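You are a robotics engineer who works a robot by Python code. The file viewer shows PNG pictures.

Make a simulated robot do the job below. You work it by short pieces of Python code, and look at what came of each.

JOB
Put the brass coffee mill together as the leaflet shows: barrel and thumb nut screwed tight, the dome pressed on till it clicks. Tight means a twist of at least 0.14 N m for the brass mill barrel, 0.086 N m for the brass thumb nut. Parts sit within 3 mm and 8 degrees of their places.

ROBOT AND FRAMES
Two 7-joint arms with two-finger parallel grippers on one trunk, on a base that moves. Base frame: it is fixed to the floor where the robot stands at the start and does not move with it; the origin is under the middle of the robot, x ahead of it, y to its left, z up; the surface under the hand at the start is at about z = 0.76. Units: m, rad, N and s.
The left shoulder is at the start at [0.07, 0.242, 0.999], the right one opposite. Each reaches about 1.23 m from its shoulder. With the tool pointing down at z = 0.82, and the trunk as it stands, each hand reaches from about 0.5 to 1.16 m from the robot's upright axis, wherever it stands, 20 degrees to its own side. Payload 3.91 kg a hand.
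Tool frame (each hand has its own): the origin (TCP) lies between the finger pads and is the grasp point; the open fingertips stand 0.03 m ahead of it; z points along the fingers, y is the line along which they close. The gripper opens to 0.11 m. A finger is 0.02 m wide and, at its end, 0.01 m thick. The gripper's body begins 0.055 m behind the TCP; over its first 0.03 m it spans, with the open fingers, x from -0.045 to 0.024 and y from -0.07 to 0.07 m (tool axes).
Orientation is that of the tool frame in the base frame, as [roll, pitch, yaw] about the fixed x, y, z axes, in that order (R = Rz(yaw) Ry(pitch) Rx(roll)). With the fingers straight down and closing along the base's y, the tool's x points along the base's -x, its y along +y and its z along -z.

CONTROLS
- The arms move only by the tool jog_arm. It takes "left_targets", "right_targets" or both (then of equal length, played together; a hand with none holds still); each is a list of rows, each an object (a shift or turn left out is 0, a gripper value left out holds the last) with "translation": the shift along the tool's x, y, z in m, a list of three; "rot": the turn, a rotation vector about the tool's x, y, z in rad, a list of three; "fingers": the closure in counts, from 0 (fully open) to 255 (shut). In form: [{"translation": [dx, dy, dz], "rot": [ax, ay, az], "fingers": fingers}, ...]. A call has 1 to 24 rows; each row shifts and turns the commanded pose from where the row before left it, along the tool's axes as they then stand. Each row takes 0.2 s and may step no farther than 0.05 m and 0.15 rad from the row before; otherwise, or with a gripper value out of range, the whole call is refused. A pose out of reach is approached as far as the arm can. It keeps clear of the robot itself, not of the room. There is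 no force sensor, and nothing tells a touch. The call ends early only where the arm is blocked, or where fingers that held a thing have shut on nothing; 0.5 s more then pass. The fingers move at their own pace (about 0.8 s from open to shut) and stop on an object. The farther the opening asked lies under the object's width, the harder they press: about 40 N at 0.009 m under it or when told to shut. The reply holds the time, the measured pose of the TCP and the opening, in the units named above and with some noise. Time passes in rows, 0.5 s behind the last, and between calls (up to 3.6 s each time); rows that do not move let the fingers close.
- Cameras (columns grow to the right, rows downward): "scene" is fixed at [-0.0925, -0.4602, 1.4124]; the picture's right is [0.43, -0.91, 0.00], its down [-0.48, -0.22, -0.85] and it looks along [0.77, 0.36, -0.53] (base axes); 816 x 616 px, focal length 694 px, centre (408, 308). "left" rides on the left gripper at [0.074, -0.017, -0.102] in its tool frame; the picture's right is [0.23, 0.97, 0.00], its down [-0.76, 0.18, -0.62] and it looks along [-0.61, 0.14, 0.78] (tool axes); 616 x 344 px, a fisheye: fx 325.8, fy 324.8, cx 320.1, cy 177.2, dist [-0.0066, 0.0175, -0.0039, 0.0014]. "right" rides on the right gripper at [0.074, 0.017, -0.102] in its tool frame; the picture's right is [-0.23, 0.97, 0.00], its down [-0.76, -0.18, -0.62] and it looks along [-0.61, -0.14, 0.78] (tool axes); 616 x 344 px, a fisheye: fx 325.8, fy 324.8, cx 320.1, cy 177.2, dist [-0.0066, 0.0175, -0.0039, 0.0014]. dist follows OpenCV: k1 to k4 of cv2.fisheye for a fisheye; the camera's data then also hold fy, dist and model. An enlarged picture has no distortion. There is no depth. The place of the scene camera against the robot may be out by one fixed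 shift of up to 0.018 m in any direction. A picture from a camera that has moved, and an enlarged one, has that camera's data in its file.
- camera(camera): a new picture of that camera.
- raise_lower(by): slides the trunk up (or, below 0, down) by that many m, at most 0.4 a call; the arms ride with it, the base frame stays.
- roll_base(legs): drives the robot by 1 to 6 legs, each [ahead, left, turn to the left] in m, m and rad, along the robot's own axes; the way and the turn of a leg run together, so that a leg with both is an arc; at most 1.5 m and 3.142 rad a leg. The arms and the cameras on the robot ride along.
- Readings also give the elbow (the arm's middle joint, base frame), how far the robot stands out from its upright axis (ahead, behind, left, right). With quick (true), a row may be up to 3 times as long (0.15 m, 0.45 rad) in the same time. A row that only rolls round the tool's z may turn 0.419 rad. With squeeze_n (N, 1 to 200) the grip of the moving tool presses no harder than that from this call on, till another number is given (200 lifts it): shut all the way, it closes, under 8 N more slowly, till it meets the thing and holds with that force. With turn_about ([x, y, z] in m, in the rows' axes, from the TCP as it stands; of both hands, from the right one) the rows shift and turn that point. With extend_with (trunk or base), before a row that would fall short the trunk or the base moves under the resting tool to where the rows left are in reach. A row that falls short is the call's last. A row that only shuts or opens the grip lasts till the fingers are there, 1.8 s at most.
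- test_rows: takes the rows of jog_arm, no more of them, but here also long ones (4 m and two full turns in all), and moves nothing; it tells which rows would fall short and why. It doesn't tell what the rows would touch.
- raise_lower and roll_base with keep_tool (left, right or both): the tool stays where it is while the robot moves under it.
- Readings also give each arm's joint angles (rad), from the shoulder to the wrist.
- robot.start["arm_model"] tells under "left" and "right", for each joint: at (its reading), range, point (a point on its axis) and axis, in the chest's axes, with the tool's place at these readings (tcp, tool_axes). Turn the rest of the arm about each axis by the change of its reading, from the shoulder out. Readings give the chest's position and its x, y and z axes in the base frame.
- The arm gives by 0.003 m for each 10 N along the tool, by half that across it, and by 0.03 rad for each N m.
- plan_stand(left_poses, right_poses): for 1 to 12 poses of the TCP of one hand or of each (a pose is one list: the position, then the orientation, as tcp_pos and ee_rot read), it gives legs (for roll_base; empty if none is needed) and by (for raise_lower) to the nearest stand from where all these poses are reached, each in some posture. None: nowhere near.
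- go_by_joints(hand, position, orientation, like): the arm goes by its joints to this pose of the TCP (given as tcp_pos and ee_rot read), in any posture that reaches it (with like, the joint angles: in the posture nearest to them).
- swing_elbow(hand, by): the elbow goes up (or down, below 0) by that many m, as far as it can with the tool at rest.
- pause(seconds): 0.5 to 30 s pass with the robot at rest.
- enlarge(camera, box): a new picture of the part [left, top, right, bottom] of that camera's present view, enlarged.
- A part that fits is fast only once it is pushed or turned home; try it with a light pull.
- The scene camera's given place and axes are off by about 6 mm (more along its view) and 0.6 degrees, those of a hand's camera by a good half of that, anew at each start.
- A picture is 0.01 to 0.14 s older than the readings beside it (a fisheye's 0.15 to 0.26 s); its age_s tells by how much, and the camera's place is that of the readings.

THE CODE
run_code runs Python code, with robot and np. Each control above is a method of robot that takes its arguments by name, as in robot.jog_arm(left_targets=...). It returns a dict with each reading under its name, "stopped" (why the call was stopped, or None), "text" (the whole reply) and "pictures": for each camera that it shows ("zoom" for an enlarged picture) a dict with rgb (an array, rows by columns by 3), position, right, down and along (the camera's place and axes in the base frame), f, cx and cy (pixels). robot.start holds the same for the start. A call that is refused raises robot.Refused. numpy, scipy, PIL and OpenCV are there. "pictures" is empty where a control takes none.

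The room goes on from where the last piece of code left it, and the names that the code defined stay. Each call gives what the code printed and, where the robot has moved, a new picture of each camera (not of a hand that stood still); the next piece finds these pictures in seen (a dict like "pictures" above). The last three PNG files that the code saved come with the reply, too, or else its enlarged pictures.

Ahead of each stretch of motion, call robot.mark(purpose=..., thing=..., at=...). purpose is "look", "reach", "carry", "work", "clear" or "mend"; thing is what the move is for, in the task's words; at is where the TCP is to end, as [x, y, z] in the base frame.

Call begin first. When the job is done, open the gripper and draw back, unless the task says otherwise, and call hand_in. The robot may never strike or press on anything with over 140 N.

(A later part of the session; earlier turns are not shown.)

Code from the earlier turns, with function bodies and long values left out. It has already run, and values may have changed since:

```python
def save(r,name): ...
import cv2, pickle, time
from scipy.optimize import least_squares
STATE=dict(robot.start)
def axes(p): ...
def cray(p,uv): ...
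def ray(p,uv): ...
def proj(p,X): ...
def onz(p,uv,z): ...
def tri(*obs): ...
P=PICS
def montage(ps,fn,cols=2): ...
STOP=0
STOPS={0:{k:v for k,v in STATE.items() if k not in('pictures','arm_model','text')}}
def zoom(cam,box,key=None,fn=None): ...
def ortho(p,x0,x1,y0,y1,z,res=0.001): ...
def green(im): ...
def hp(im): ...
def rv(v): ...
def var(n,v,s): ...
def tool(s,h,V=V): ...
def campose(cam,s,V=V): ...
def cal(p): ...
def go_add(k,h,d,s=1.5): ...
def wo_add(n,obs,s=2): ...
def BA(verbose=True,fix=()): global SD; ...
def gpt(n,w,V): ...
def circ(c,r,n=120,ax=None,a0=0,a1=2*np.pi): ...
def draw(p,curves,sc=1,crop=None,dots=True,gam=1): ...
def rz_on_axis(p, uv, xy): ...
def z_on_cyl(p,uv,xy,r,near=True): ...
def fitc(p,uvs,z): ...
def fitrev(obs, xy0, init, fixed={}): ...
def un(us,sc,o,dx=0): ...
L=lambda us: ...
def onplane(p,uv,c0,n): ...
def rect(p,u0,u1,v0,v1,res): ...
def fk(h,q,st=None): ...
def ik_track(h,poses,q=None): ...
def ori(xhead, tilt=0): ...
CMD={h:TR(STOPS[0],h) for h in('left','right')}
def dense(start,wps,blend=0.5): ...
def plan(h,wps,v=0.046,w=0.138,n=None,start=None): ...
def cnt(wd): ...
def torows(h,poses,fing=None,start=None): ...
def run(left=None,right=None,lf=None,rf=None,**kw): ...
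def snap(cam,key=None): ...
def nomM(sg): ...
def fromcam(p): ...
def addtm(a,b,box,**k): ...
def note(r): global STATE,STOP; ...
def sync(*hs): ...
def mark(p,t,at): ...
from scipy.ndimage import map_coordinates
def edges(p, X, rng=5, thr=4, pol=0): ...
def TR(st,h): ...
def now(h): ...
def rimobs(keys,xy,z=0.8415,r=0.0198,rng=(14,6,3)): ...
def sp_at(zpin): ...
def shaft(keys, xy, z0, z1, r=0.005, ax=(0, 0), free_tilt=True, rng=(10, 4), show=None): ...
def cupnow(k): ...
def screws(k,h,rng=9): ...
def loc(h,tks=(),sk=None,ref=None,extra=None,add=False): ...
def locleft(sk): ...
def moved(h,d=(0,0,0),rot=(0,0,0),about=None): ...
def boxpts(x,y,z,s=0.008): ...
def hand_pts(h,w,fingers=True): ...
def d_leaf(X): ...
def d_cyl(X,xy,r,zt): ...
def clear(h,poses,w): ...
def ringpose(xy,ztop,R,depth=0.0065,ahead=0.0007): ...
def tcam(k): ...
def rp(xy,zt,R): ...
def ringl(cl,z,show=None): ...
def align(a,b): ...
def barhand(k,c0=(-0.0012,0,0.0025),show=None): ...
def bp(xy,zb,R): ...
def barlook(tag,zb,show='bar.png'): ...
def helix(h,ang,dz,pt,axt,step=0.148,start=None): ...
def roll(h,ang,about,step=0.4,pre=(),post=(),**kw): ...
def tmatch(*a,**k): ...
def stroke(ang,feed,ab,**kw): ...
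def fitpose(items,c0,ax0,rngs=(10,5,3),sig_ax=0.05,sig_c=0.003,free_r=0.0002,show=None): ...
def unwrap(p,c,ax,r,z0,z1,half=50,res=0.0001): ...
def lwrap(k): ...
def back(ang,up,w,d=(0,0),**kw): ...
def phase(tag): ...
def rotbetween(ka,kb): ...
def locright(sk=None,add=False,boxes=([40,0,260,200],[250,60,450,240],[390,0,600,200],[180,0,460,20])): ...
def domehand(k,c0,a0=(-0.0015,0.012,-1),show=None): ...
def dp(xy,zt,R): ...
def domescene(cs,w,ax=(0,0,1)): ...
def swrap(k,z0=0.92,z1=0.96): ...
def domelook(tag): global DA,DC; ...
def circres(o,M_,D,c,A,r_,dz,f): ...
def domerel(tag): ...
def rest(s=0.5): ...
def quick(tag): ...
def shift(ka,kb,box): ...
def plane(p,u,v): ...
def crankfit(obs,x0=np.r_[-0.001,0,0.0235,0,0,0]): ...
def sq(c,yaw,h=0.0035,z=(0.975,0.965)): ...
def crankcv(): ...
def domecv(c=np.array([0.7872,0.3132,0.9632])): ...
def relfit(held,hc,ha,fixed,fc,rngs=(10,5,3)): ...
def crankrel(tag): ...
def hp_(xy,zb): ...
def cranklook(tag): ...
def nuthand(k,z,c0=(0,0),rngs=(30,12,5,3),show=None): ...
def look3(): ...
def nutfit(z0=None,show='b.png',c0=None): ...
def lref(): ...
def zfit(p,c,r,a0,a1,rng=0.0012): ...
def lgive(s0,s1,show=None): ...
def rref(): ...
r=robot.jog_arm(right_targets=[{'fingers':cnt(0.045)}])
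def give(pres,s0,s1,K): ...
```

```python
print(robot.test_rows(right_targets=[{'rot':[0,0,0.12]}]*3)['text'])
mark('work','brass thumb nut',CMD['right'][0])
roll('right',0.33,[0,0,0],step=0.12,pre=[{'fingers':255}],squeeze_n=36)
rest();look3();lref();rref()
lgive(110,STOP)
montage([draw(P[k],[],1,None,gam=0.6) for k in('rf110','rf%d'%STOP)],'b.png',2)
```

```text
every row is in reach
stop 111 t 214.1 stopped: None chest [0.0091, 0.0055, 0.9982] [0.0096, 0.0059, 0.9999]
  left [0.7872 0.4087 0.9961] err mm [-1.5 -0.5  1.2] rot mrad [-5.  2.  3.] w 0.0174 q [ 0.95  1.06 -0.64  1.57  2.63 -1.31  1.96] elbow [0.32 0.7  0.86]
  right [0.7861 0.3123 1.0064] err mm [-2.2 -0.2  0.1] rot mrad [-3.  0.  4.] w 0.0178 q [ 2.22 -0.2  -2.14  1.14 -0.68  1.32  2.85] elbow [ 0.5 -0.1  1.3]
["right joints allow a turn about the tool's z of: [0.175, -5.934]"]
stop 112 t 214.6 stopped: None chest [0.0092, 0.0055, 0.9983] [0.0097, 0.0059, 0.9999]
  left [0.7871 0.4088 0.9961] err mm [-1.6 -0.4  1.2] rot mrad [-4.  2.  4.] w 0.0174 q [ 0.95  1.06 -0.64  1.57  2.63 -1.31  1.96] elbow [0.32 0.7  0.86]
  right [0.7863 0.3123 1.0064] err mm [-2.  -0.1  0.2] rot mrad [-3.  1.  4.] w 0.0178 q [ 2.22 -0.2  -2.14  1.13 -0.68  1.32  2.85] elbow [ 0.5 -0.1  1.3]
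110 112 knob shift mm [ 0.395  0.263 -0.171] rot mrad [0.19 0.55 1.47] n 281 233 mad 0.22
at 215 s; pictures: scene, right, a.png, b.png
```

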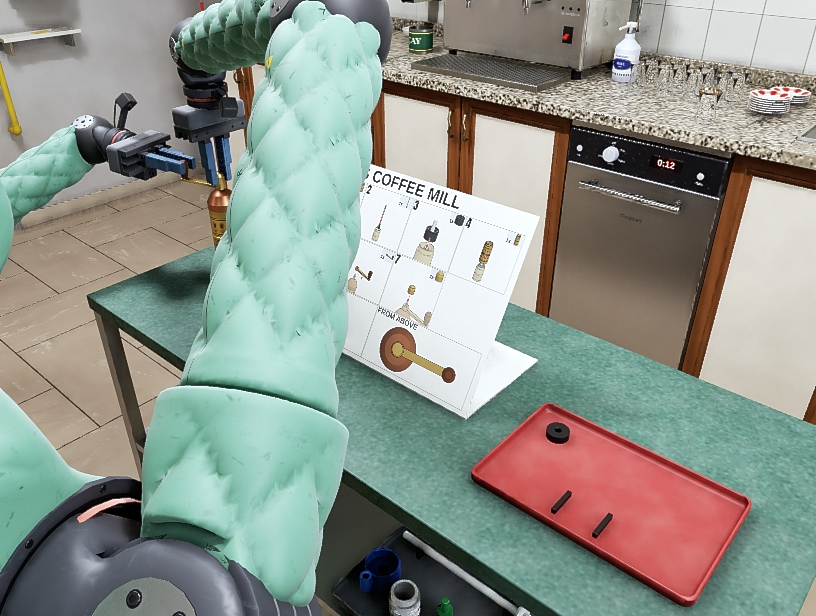

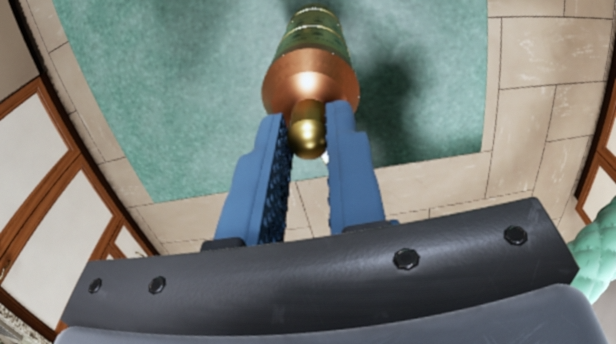

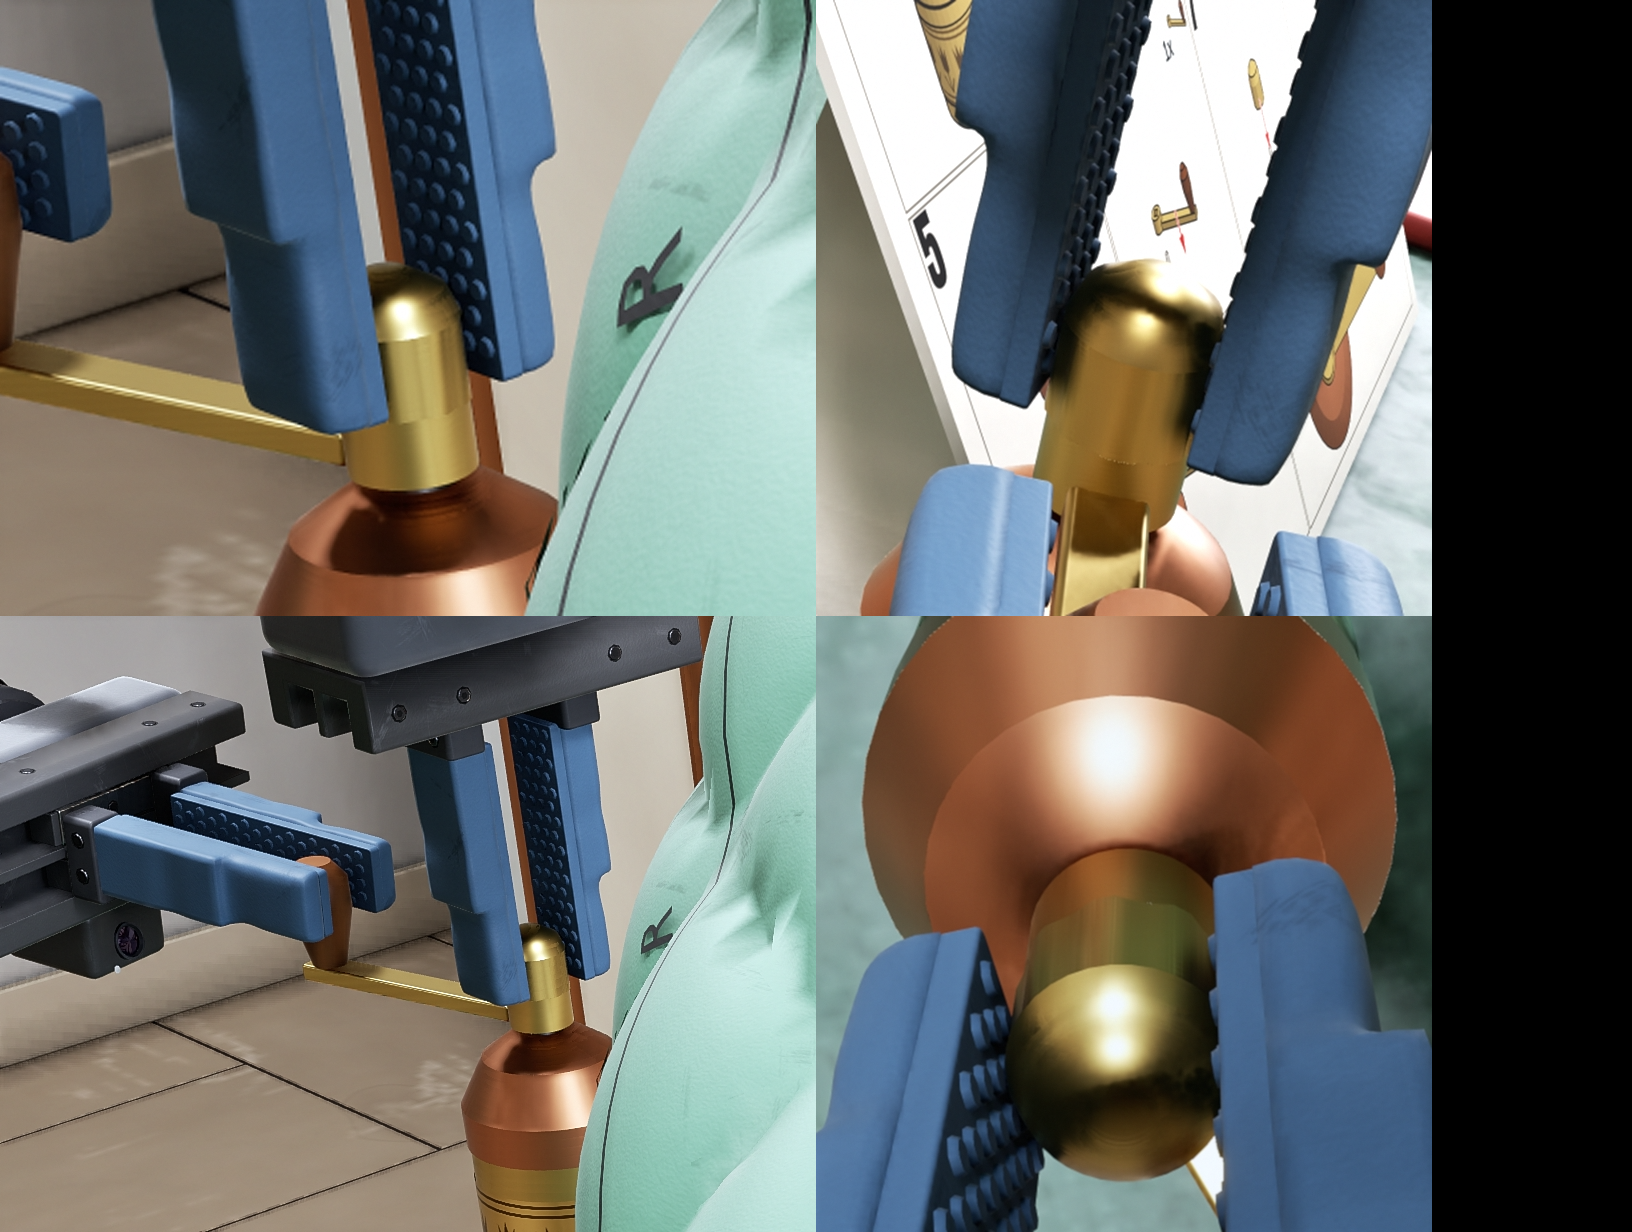

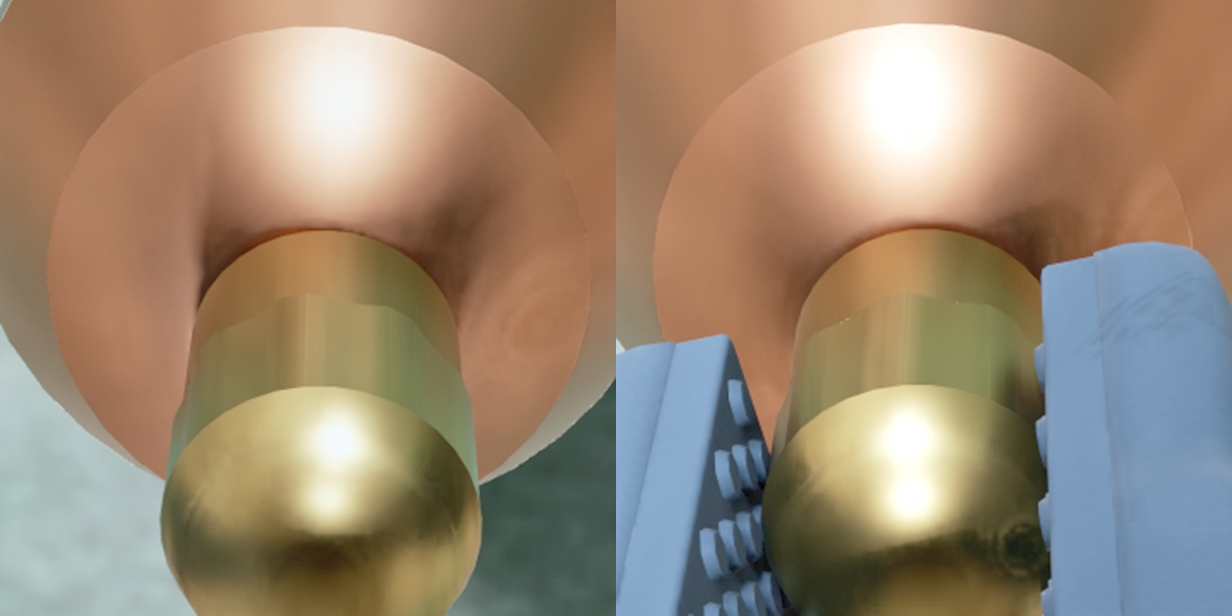

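```python
rest(1.5);look3();lref();rref();lgive(110,STOP)
def prof(k,pts,n=6):
    # subpixel vertical position of an edge along a polyline
    im=cv2.GaussianBlur(P[k]['rgb'].astype(np.float32),(0,0),0.8);pts=np.array(pts,float);ds=np.arange(-n,n,0.05)
    A=np.array([[map_coordinates(im[...,c],[pts[:,1]+d,pts[:,0]],order=3,prefilter=False) for c in range(3)] for d in ds])
    g=(np.gradient(A,axis=0)**2).sum(1)**0.5;g=g.mean(1);return ds[g.argmax()]
pl_=cal(dict(P['ln110'],stop=110))
for s in (96,100,104,106,108,110,112,STOP):
    k='ln%d'%s
    try:
        d=shift('ln110',k,[240,478,340,520])
    except Exception as e: d=np.zeros(2)
    u=proj(pl_,circ([0.7866,0.3135,0.9868],0.0094,40,None,np.radians(95),np.radians(125)))+[d[0],0]
    arm=np.c_[np.linspace(262,320,30),np.linspace(489.5,501,30)]+[d[0],0]
    a,b=prof(k,u,9),prof(k,arm,7)
    print(s,'crank shift',d.round(2),'nut edge',round(a,2),'arm edge',round(b,2),'diff px',round(a-b,2))
montage([draw(P[k],[],2.2,[200,220,430,540],gam=0.7) for k in('ln100','ln108','ln110','ln%d'%STOP)],'c.png',4)
```

```text
stop 113 t 216.1 stopped: None chest [0.0093, 0.0056, 0.9983] [0.0098, 0.006, 0.9999]
  left [0.7871 0.4086 0.9961] err mm [-1.6 -0.6  1.2] rot mrad [-5.  2.  4.] w 0.0174 q [ 0.95  1.06 -0.64  1.57  2.63 -1.31  1.96] elbow [0.32 0.7  0.86]
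  right [0.7865 0.3132 1.0071] err mm [-1.9  0.7  0.8] rot mrad [-1. -1.  4.] w 0.0178 q [ 2.22 -0.2  -2.14  1.14 -0.68  1.32  2.85] elbow [ 0.5 -0.1  1.3]
110 113 knob shift mm [ 0.233  0.121 -0.109] rot mrad [0.48 0.18 1.7 ] n 281 234 mad 0.2
96 crank shift [-5.13 -3.24] nut edge -4.25 arm edge -4.5 diff px 0.25
100 crank shift [-7.01 -2.52] nut edge -0.75 arm edge -4.8 diff px 4.05
104 crank shift [-4.4  -1.66] nut edge -0.95 arm edge -4.45 diff px 3.5
106 crank shift [-0.17 -1.21] nut edge 0.35 arm edge -4.6 diff px 4.95
108 crank shift [1.31 0.27] nut edge 3.05 arm edge -1.5 diff px 4.55
110 crank shift [ 0. -0.] nut edge 2.8 arm edge -1.15 diff px 3.95
112 crank shift [2.08 1.36] nut edge 4.2 arm edge -0.7 diff px 4.9
113 crank shift [-1.97  0.31] nut edge 3.25 arm edge -1.7 diff px 4.95
at 216 s; pictures: scene, a.png
```

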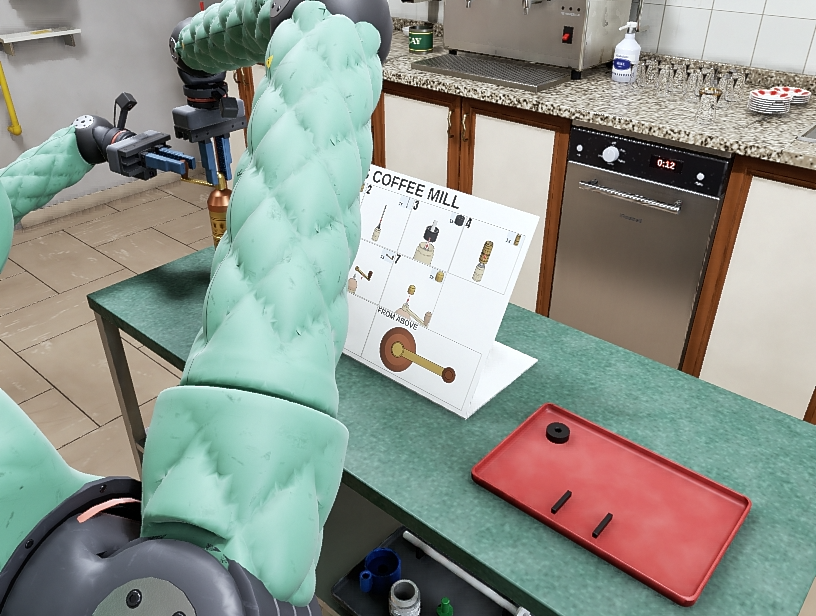

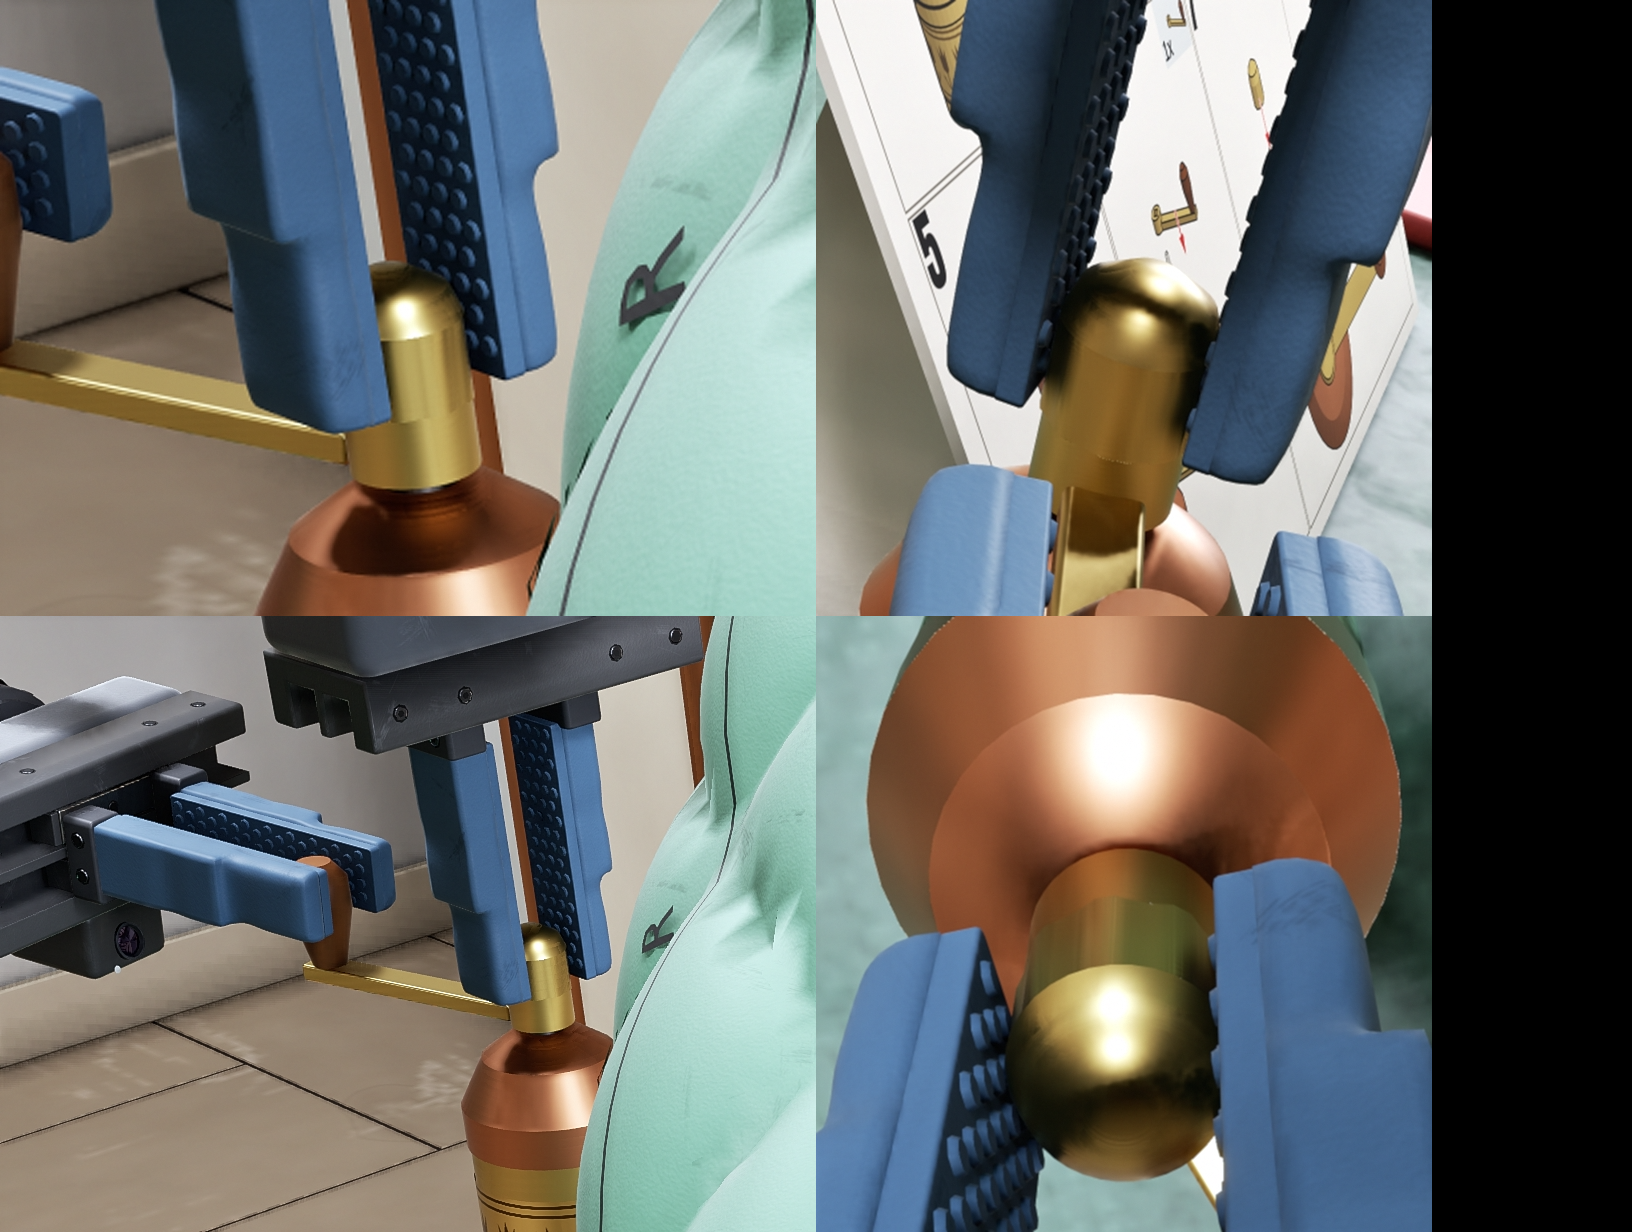

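```python
for n in (1,2,3,4,5,6):
    print(n*0.1,robot.test_rows(right_targets=[{'rot':[0,0,0.1]}]*n)['text'][:300])
montage([draw(P['rn72'],[],5,[295,140,440,285],gam=0.6),draw(P['ln72'],[],6,[255,370,375,490],gam=0.6)],'a.png')
print([k for k in P if P[k]['stop'] in range(55,68)])
```

```text
0.1 every row is in reach
0.2 every row is in reach
0.30000000000000004 every row is in reach
0.4 right hand would fall short: row 4 (row 4: the arm would meet the robot's body; short by 0.0 m and 0.087 rad; another posture of the arm reaches the last pose; with extend_with the robot looks for a place from which the rows are in reach)
0.5 right hand would fall short: row 4, 5 (row 4: the arm would meet the robot's body; short by 0.0 m and 0.087 rad; another posture of the arm reaches the last pose; with extend_with the robot looks for a place from which the rows are in reach)
0.6000000000000001 right hand would fall short: row 4, 5, 6 (row 4: the arm would meet the robot's body; short by 0.0 m and 0.087 rad; another posture of the arm reaches the last pose; with extend_with the robot looks for a place from which the rows are in reach)
['left@55', 'right@55', 'r55', 'r55k', 's55', 'rT0_55', 'rT1_55', 'rT2_55', 'rT3_55', 'left@56', 'right@56', 'left@57', 'right@57', 'r57', 'r57k', 's57', 'rT0_57', 'rT1_57', 'rT2_57', 'rT3_57', 'left@58', 'right@58', 'left@59', 'right@59', 'r59', 'r59k', 's59', 'rT0_59', 'rT1_59', 'rT2_59', 'rT3_59', 'left@60', 'right@60', 'left@61', 'right@61', 'r61', 'r61k', 's61', 'rT0_61', 'rT1_61', 'rT2_61', 'rT3_61', 'left@62', 'right@62', 's62', 'r62', 'rT0_62', 'rT1_62', 'rT2_62', 'rT3_62', 'left@63', 'right@63', 'left@64', 'right@64', 'r64', 's64', 'rT0_64', 'rT1_64', 'rT2_64', 'rT3_64', 'left@65', 'right@65', 'left@66', 'right@66', 'r66', 's66', 'rT0_66',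 'rT1_66', 'rT2_66', 'rT3_66', 'left@67', 'right@67']
at 216 s; pictures: scene, a.png
```

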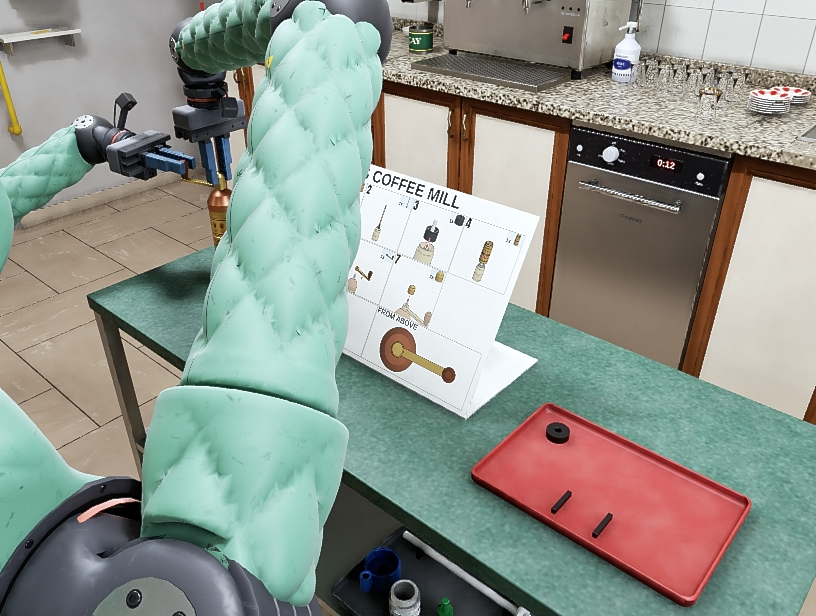

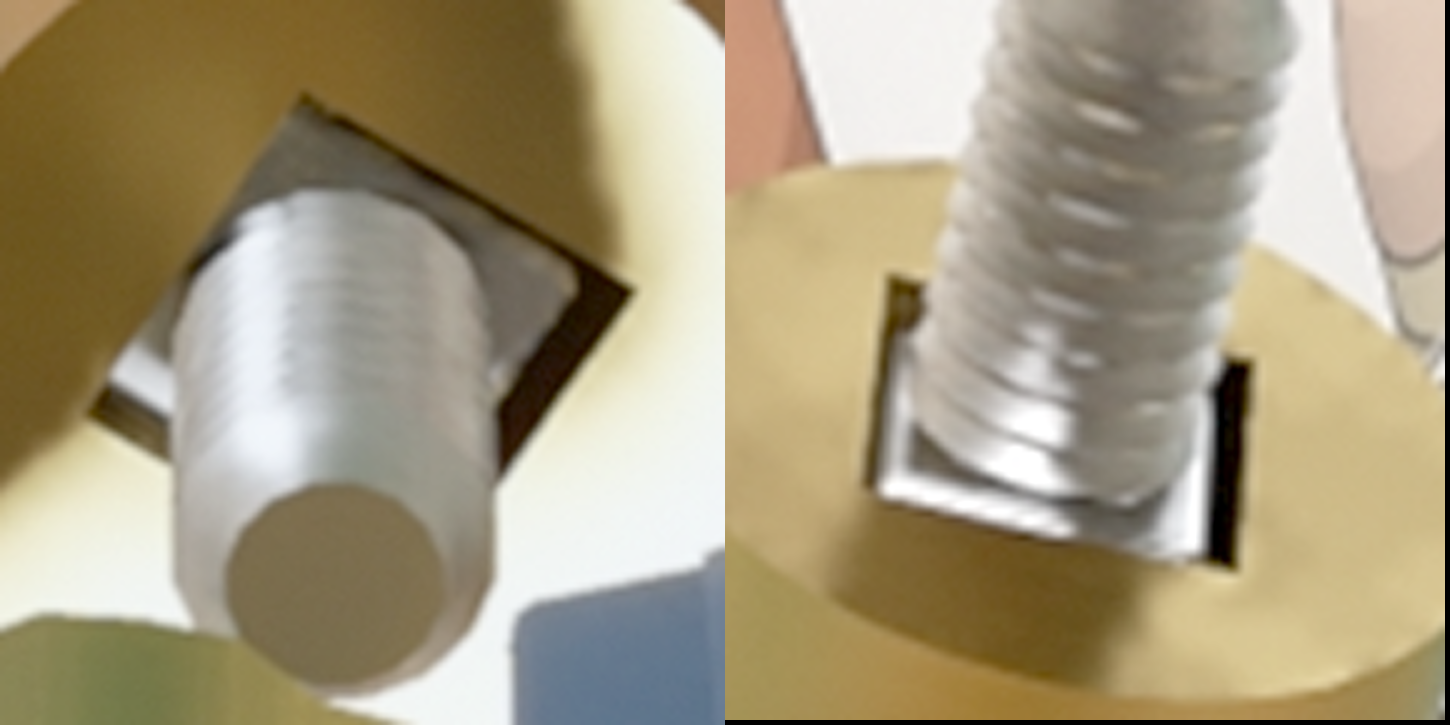

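```python
mark('work','brass thumb nut',CMD['right'][0])
roll('right',0.22,[0,0,0],step=0.11)
lref();lgive(110,STOP)
rest();look3();lref();rref()
lgive(110,STOP)
montage([draw(P[k],[],1,None,gam=0.6) for k in('rf113','rf%d'%STOP)],'b.png',2)
```

```text
stop 114 t 217.0 stopped: None chest [0.0092, 0.0056, 0.9988] [0.0098, 0.006, 0.9999]
  left [0.7875 0.4086 0.9961] err mm [-1.2 -0.6  1.2] rot mrad [-6.  2.  3.] w 0.0174 q [ 0.95  1.06 -0.64  1.57  2.63 -1.31  1.96] elbow [0.32 0.7  0.86]
  right [0.7865 0.3136 1.0069] err mm [-1.8  1.1  0.6] rot mrad [-4.  3.  7.] w 0.0178 q [ 2.26 -0.24 -2.22  1.13 -0.58  1.29  3.02] elbow [ 0.49 -0.09  1.31]
["right joints allow a turn about the tool's z of: [0.0, -6.283]"]
110 114 knob shift mm [0.268 0.354 0.09 ] rot mrad [-0.09  0.01  0.75] n 281 237 mad 0.22
stop 115 t 217.5 stopped: None chest [0.0092, 0.0056, 0.9988] [0.0097, 0.006, 0.9999]
  left [0.7871 0.4088 0.9961] err mm [-1.6 -0.4  1.2] rot mrad [-5.  2.  4.] w 0.0174 q [ 0.95  1.06 -0.64  1.57  2.63 -1.31  1.96] elbow [0.32 0.7  0.86]
  right [0.7864 0.3127 1.0072] err mm [-1.9  0.2  0.9] rot mrad [-5.  2.  6.] w 0.0178 q [ 2.26 -0.24 -2.22  1.13 -0.58  1.29  3.02] elbow [ 0.48 -0.09  1.32]
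110 115 knob shift mm [ 0.343  0.33  -0.165] rot mrad [0.32 0.45 1.52] n 281 235 mad 0.22
at 217 s; pictures: scene, right, a.png, b.png
```

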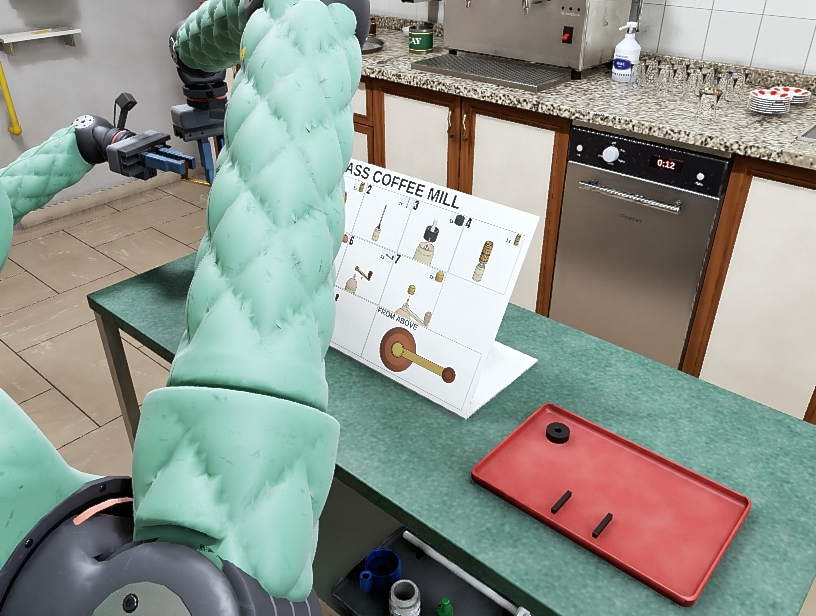

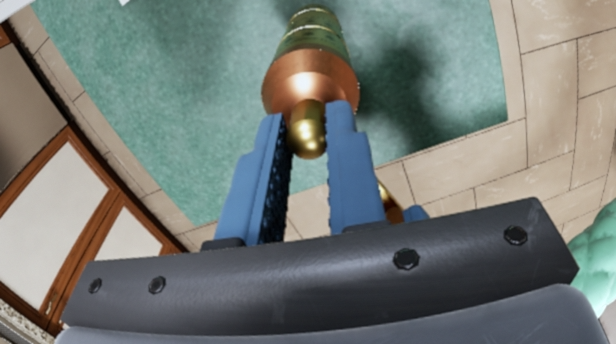

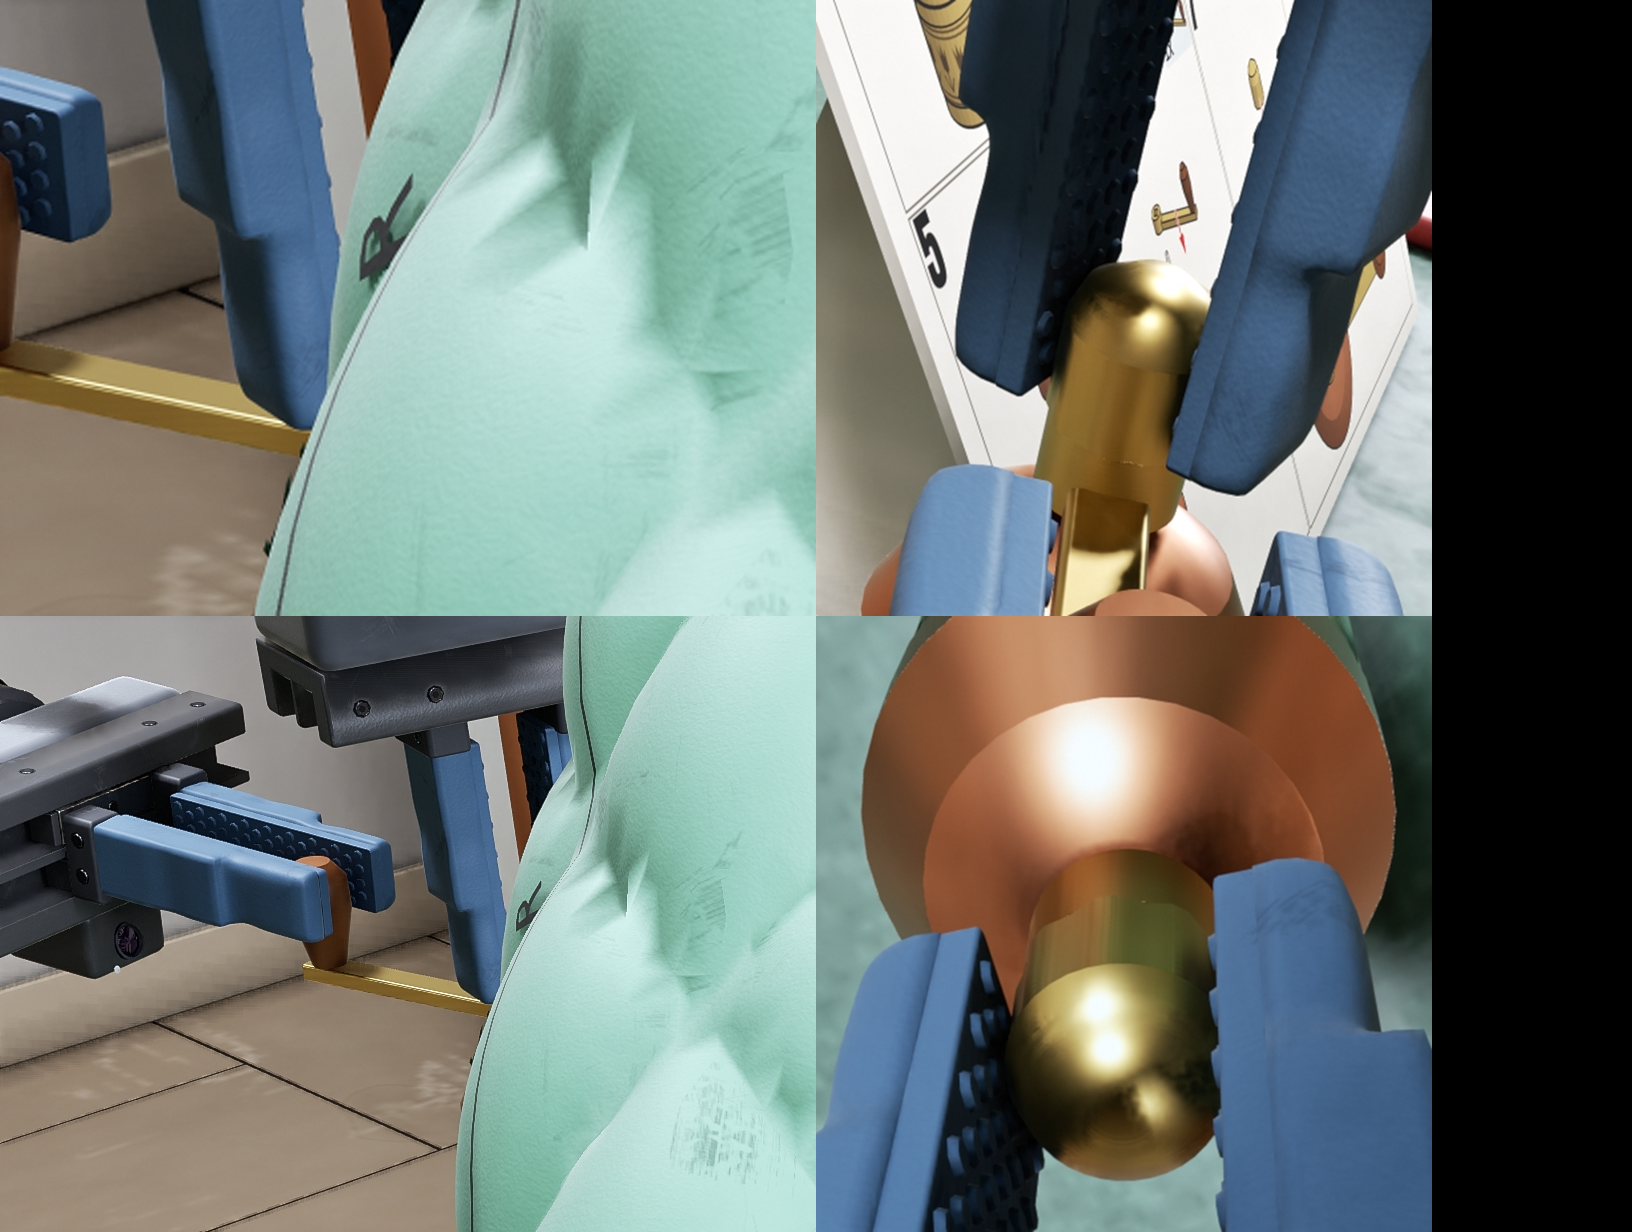

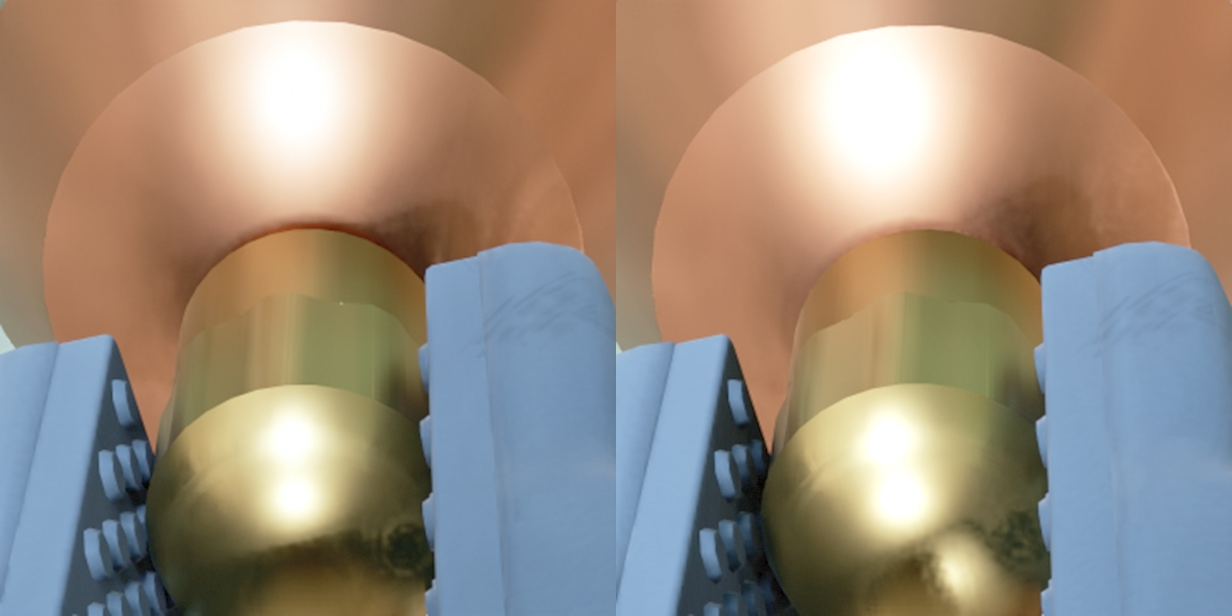

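```python
rest();lref();lgive(110,STOP)
rref();sA=STOP
mark('work','brass thumb nut',CMD['right'][0])
r=robot.jog_arm(right_targets=[{'fingers':cnt(0.045)}]);note(r)
rest();rref();lref();lgive(110,STOP)
give(('rb','rc'),sA,STOP,[0.7872,0.313,0.982])
roll('right',-0.55,[0,0,0],step=0.3)
rest();look3();lref();lgive(110,STOP)
k='ln%d'%STOP
for nm,bx in(('cap',[235,250,415,385]),('arm root',[240,478,340,520]),('hub',[325,470,375,535]),('dome',[350,490,420,600])):
    try: print(nm,shift('ln110',k,bx).round(2))
    except Exception as e: print(nm,'fail')
k='sn%d'%STOP
for nm,bx in(('cap',[360,255,470,350]),('hub bottom',[365,455,485,495]),('dome',[260,500,620,610])):
    try: print('scene',nm,shift('sn110',k,bx).round(2))
    except Exception as e: print(nm,'fail')
montage([draw(P[k],[],2.2,[200,220,430,540],gam=0.7) for k in('ln110','ln%d'%STOP)]+[draw(P[k],[],2.2,[300,220,520,540],gam=0.8) for k in('sn110','sn%d'%STOP)],'b.png',4)
```

```text
stop 116 t 218.0 stopped: None chest [0.0092, 0.0056, 0.9988] [0.0097, 0.006, 0.9999]
  left [0.7871 0.4088 0.9961] err mm [-1.6 -0.4  1.2] rot mrad [-5.  2.  4.] w 0.0174 q [ 0.95  1.06 -0.64  1.57  2.63 -1.31  1.96] elbow [0.32 0.71 0.86]
  right [0.7864 0.3127 1.0072] err mm [-1.9  0.2  0.9] rot mrad [-5.  2.  6.] w 0.0178 q [ 2.26 -0.24 -2.22  1.13 -0.58  1.29  3.02] elbow [ 0.48 -0.09  1.32]
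110 116 knob shift mm [ 0.26   0.318 -0.177] rot mrad [0.53 0.4  1.65] n 281 235 mad 0.2
stop 117 t 218.5 stopped: None chest [0.0091, 0.0056, 0.9988] [0.0096, 0.006, 0.9999]
  left [0.7868 0.4084 0.9963] err mm [-1.9 -0.8  1.4] rot mrad [-5.  1.  2.] w 0.0174 q [ 0.95  1.06 -0.64  1.57  2.63 -1.31  1.96] elbow [0.32 0.7  0.86]
  right [0.7871 0.3132 1.0072] err mm [-1.2  0.7  1. ] rot mrad [-2. -3.  7.] w 0.045 q [ 2.26 -0.24 -2.22  1.14 -0.58  1.29  3.02] elbow [ 0.49 -0.09  1.31]
stop 118 t 219.0 stopped: None chest [0.0091, 0.0056, 0.9988] [0.0096, 0.006, 0.9999]
  left [0.7869 0.4084 0.9962] err mm [-1.8 -0.8  1.3] rot mrad [-6.  2.  2.] w 0.0174 q [ 0.95  1.06 -0.64  1.57  2.63 -1.31  1.96] elbow [0.32 0.7  0.86]
  right [0.7871 0.313  1.0071] err mm [-1.3  0.5  0.8] rot mrad [-3. -4.  7.] w 0.045 q [ 2.26 -0.23 -2.22  1.14 -0.58  1.28  3.02] elbow [ 0.49 -0.09  1.31]
110 118 knob shift mm [ 0.008 -0.09  -0.048] rot mrad [-0.15  0.12  0.28] n 281 236 mad 0.17
116 118 shift mm [0.729 0.024 0.254] rot mrad [ 2.76 -6.86 -0.15] n 364 272 mad 0.42
stop 119 t 219.9 stopped: None chest [0.0094, 0.0055, 0.9988] [0.0099, 0.0059, 0.9999]
  left [0.787  0.4086 0.9961] err mm [-1.7 -0.6  1.2] rot mrad [-5.  2.  2.] w 0.0174 q [ 0.95  1.06 -0.64  1.57  2.63 -1.31  1.96] elbow [0.32 0.7  0.86]
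  right [0.7874 0.313  1.0069] err mm [-1.   0.5  0.6] rot mrad [-1. -2.  5.] w 0.045 q [ 2.2  -0.2  -2.13  1.13 -0.7   1.33  2.53] elbow [ 0.5  -0.11  1.29]
["right joints allow a turn about the tool's z of: [0.524, -5.585]"]
stop 120 t 220.4 stopped: None chest [0.0092, 0.0055, 0.9988] [0.0097, 0.0059, 0.9999]
  left [0.7869 0.4084 0.9962] err mm [-1.8 -0.8  1.3] rot mrad [-5.  2.  2.] w 0.0174 q [ 0.95  1.06 -0.64  1.57  2.63 -1.31  1.96] elbow [0.32 0.7  0.86]
  right [0.7876 0.3136 1.0068] err mm [-0.8  1.1  0.5] rot mrad [-2. -2.  3.] w 0.045 q [ 2.21 -0.2  -2.13  1.13 -0.7   1.33  2.53] elbow [ 0.5  -0.11  1.29]
110 120 knob shift mm [-0.052 -0.061 -0.075] rot mrad [0.36 0.2  0.54] n 281 237 mad 0.2
cap [-0.86  1.16]
arm root [-0.62 -0.17]
hub [-0.13 -0.36]
dome [ 0.13 -0.03]
scene cap [-1.65 -0.85]
scene hub bottom [-0.58 -0.2 ]
scene dome [-1.14 -0.38]
at 220 s; pictures: scene, right, a.png
```

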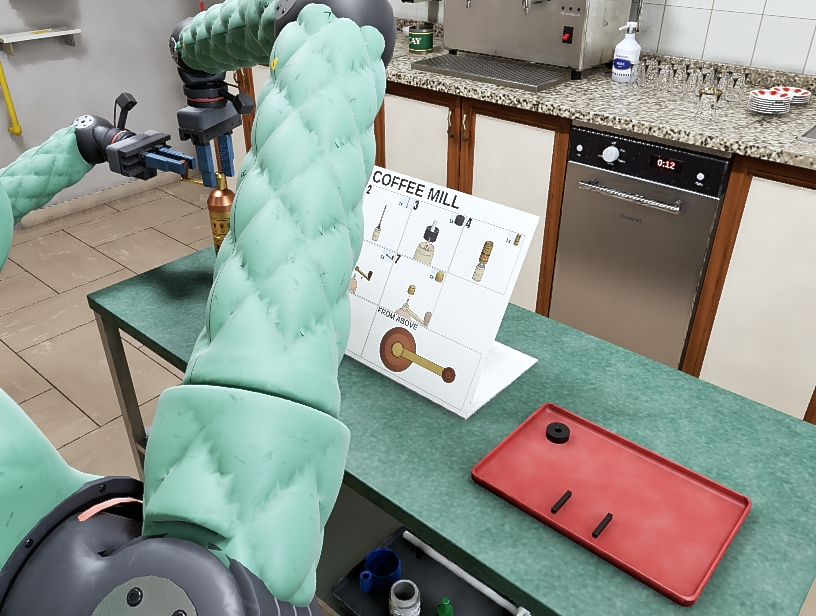

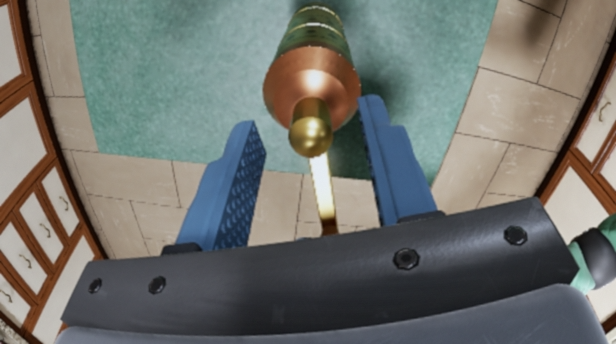

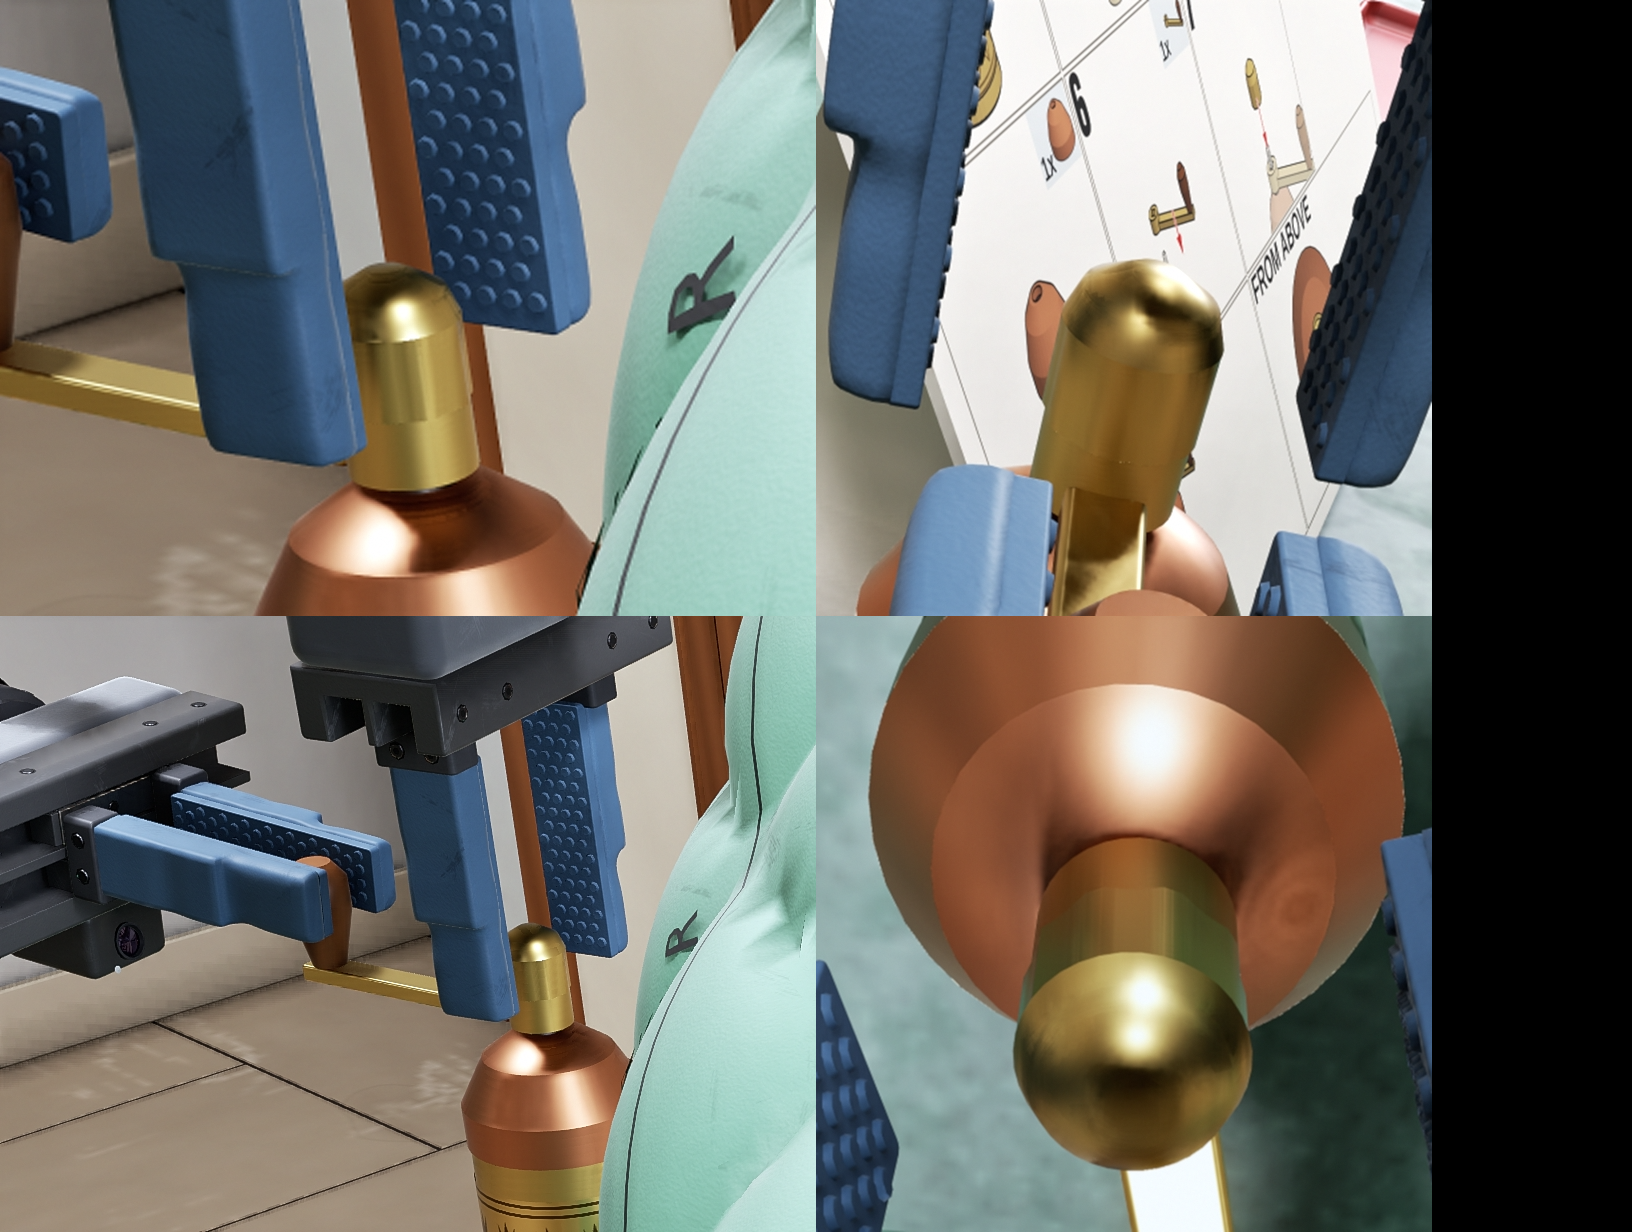

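```python
def eshift(ka,kb,pts,rng=4,rot=False):
    # rigid shift of a set of edge curves (lists of pixel polylines) between two pictures
    N=[];D=[]
    ims=[cv2.GaussianBlur(P[k]['rgb'].astype(np.float32),(0,0),0.9) for k in(ka,kb)]
    for u in pts:
        u=np.array(u,float);tg=np.gradient(u,axis=0);nn=np.c_[tg[:,1],-tg[:,0]];nn/=np.linalg.norm(nn,axis=1)[:,None]
        for a,b in zip(u,nn):
            pos=[];c=0
            for im,r_ in zip(ims,(rng,2.5)):
                s=c+np.arange(-r_,r_+.01,0.05);t=np.array([-b[1],b[0]])
                v=np.mean([[map_coordinates(im[...,ch],[(a+j*t+s[:,None]*b)[:,1],(a+j*t+s[:,None]*b)[:,0]],order=3,prefilter=False) for ch in range(3)] for j in(-1,0,1)],0)
                g=np.linalg.norm(np.gradient(v,0.05,axis=1),axis=0);i=g.argmax();c=s[i];pos.append((s[i],g[i],0<i<len(s)-1))
            if min(pos[0][1],pos[1][1])>6 and pos[0][2] and pos[1][2]: N.append(b);D.append(pos[1][0]-pos[0][0])
    N,D=np.array(N),np.array(D)
    s=least_squares(lambda x:(N@x-D)/0.15,np.zeros(2),loss='soft_l1')
    return s.x.round(2),len(D),np.median(np.abs(s.fun*0.15)).round(2)
def poly(*p,n=15):
    return [np.linspace(a,b,n) for a,b in zip(p[:-1],p[1:])]
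capL=poly((243,325),(256,288),(277,266),(325,258),(352,263),(383,283),(401,308),(407,335),(402,365))
armL=poly((257,489),(325,503))+poly((329,508),(328,580))+poly((353,522),(336,532))+poly((366,480),(359,510))+poly((226,440),(217,472))
print('left cap',eshift('ln110','ln120',capL),'crank',eshift('ln110','ln120',armL))
capS=poly((355,275),(375,264),(398,263),(425,268),(448,278),(460,300),(463,325))+poly((375,342),(410,340),(450,331))
hubS=poly((362,486),(400,490),(440,486),(476,471),(476,430))
print('scene cap',eshift('sn110','sn120',capS),'hub',eshift('sn110','sn120',hubS),'dome',eshift('sn110','sn120',poly((258,610),(288,540),(345,490))+poly((490,472),(550,492),(585,545))))
def ov(k,cs,crop):
    im=np.ascontiguousarray(P[k]['rgb'].copy())
    for c in cs:
        for u in c: im[int(round(u[1])),int(round(u[0]))]=(255,0,255)
    return cv2.resize(im[crop[1]:crop[3],crop[0]:crop[2]],None,fx=2.2,fy=2.2,interpolation=cv2.INTER_CUBIC)
montage([ov('ln110',capL+armL,[200,240,430,590]),ov('ln120',[],[200,240,430,590]),ov('sn110',capS+hubS,[300,240,530,590]),ov('sn120',[],[300,240,530,590])],'c.png',4)
```

```text
left cap (array([-0.73,  0.49]), 104, np.float64(0.14)) crank (array([-0.8 ,  0.71]), 66, np.float64(0.13))
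scene cap (array([-0.51, -0.04]), 100, np.float64(0.1)) hub (array([-0.61, -0.08]), 53, np.float64(0.09)) dome (array([-0.16, -0.03]), 40, np.float64(0.07))
at 220 s; pictures: none, as the robot has not moved
```

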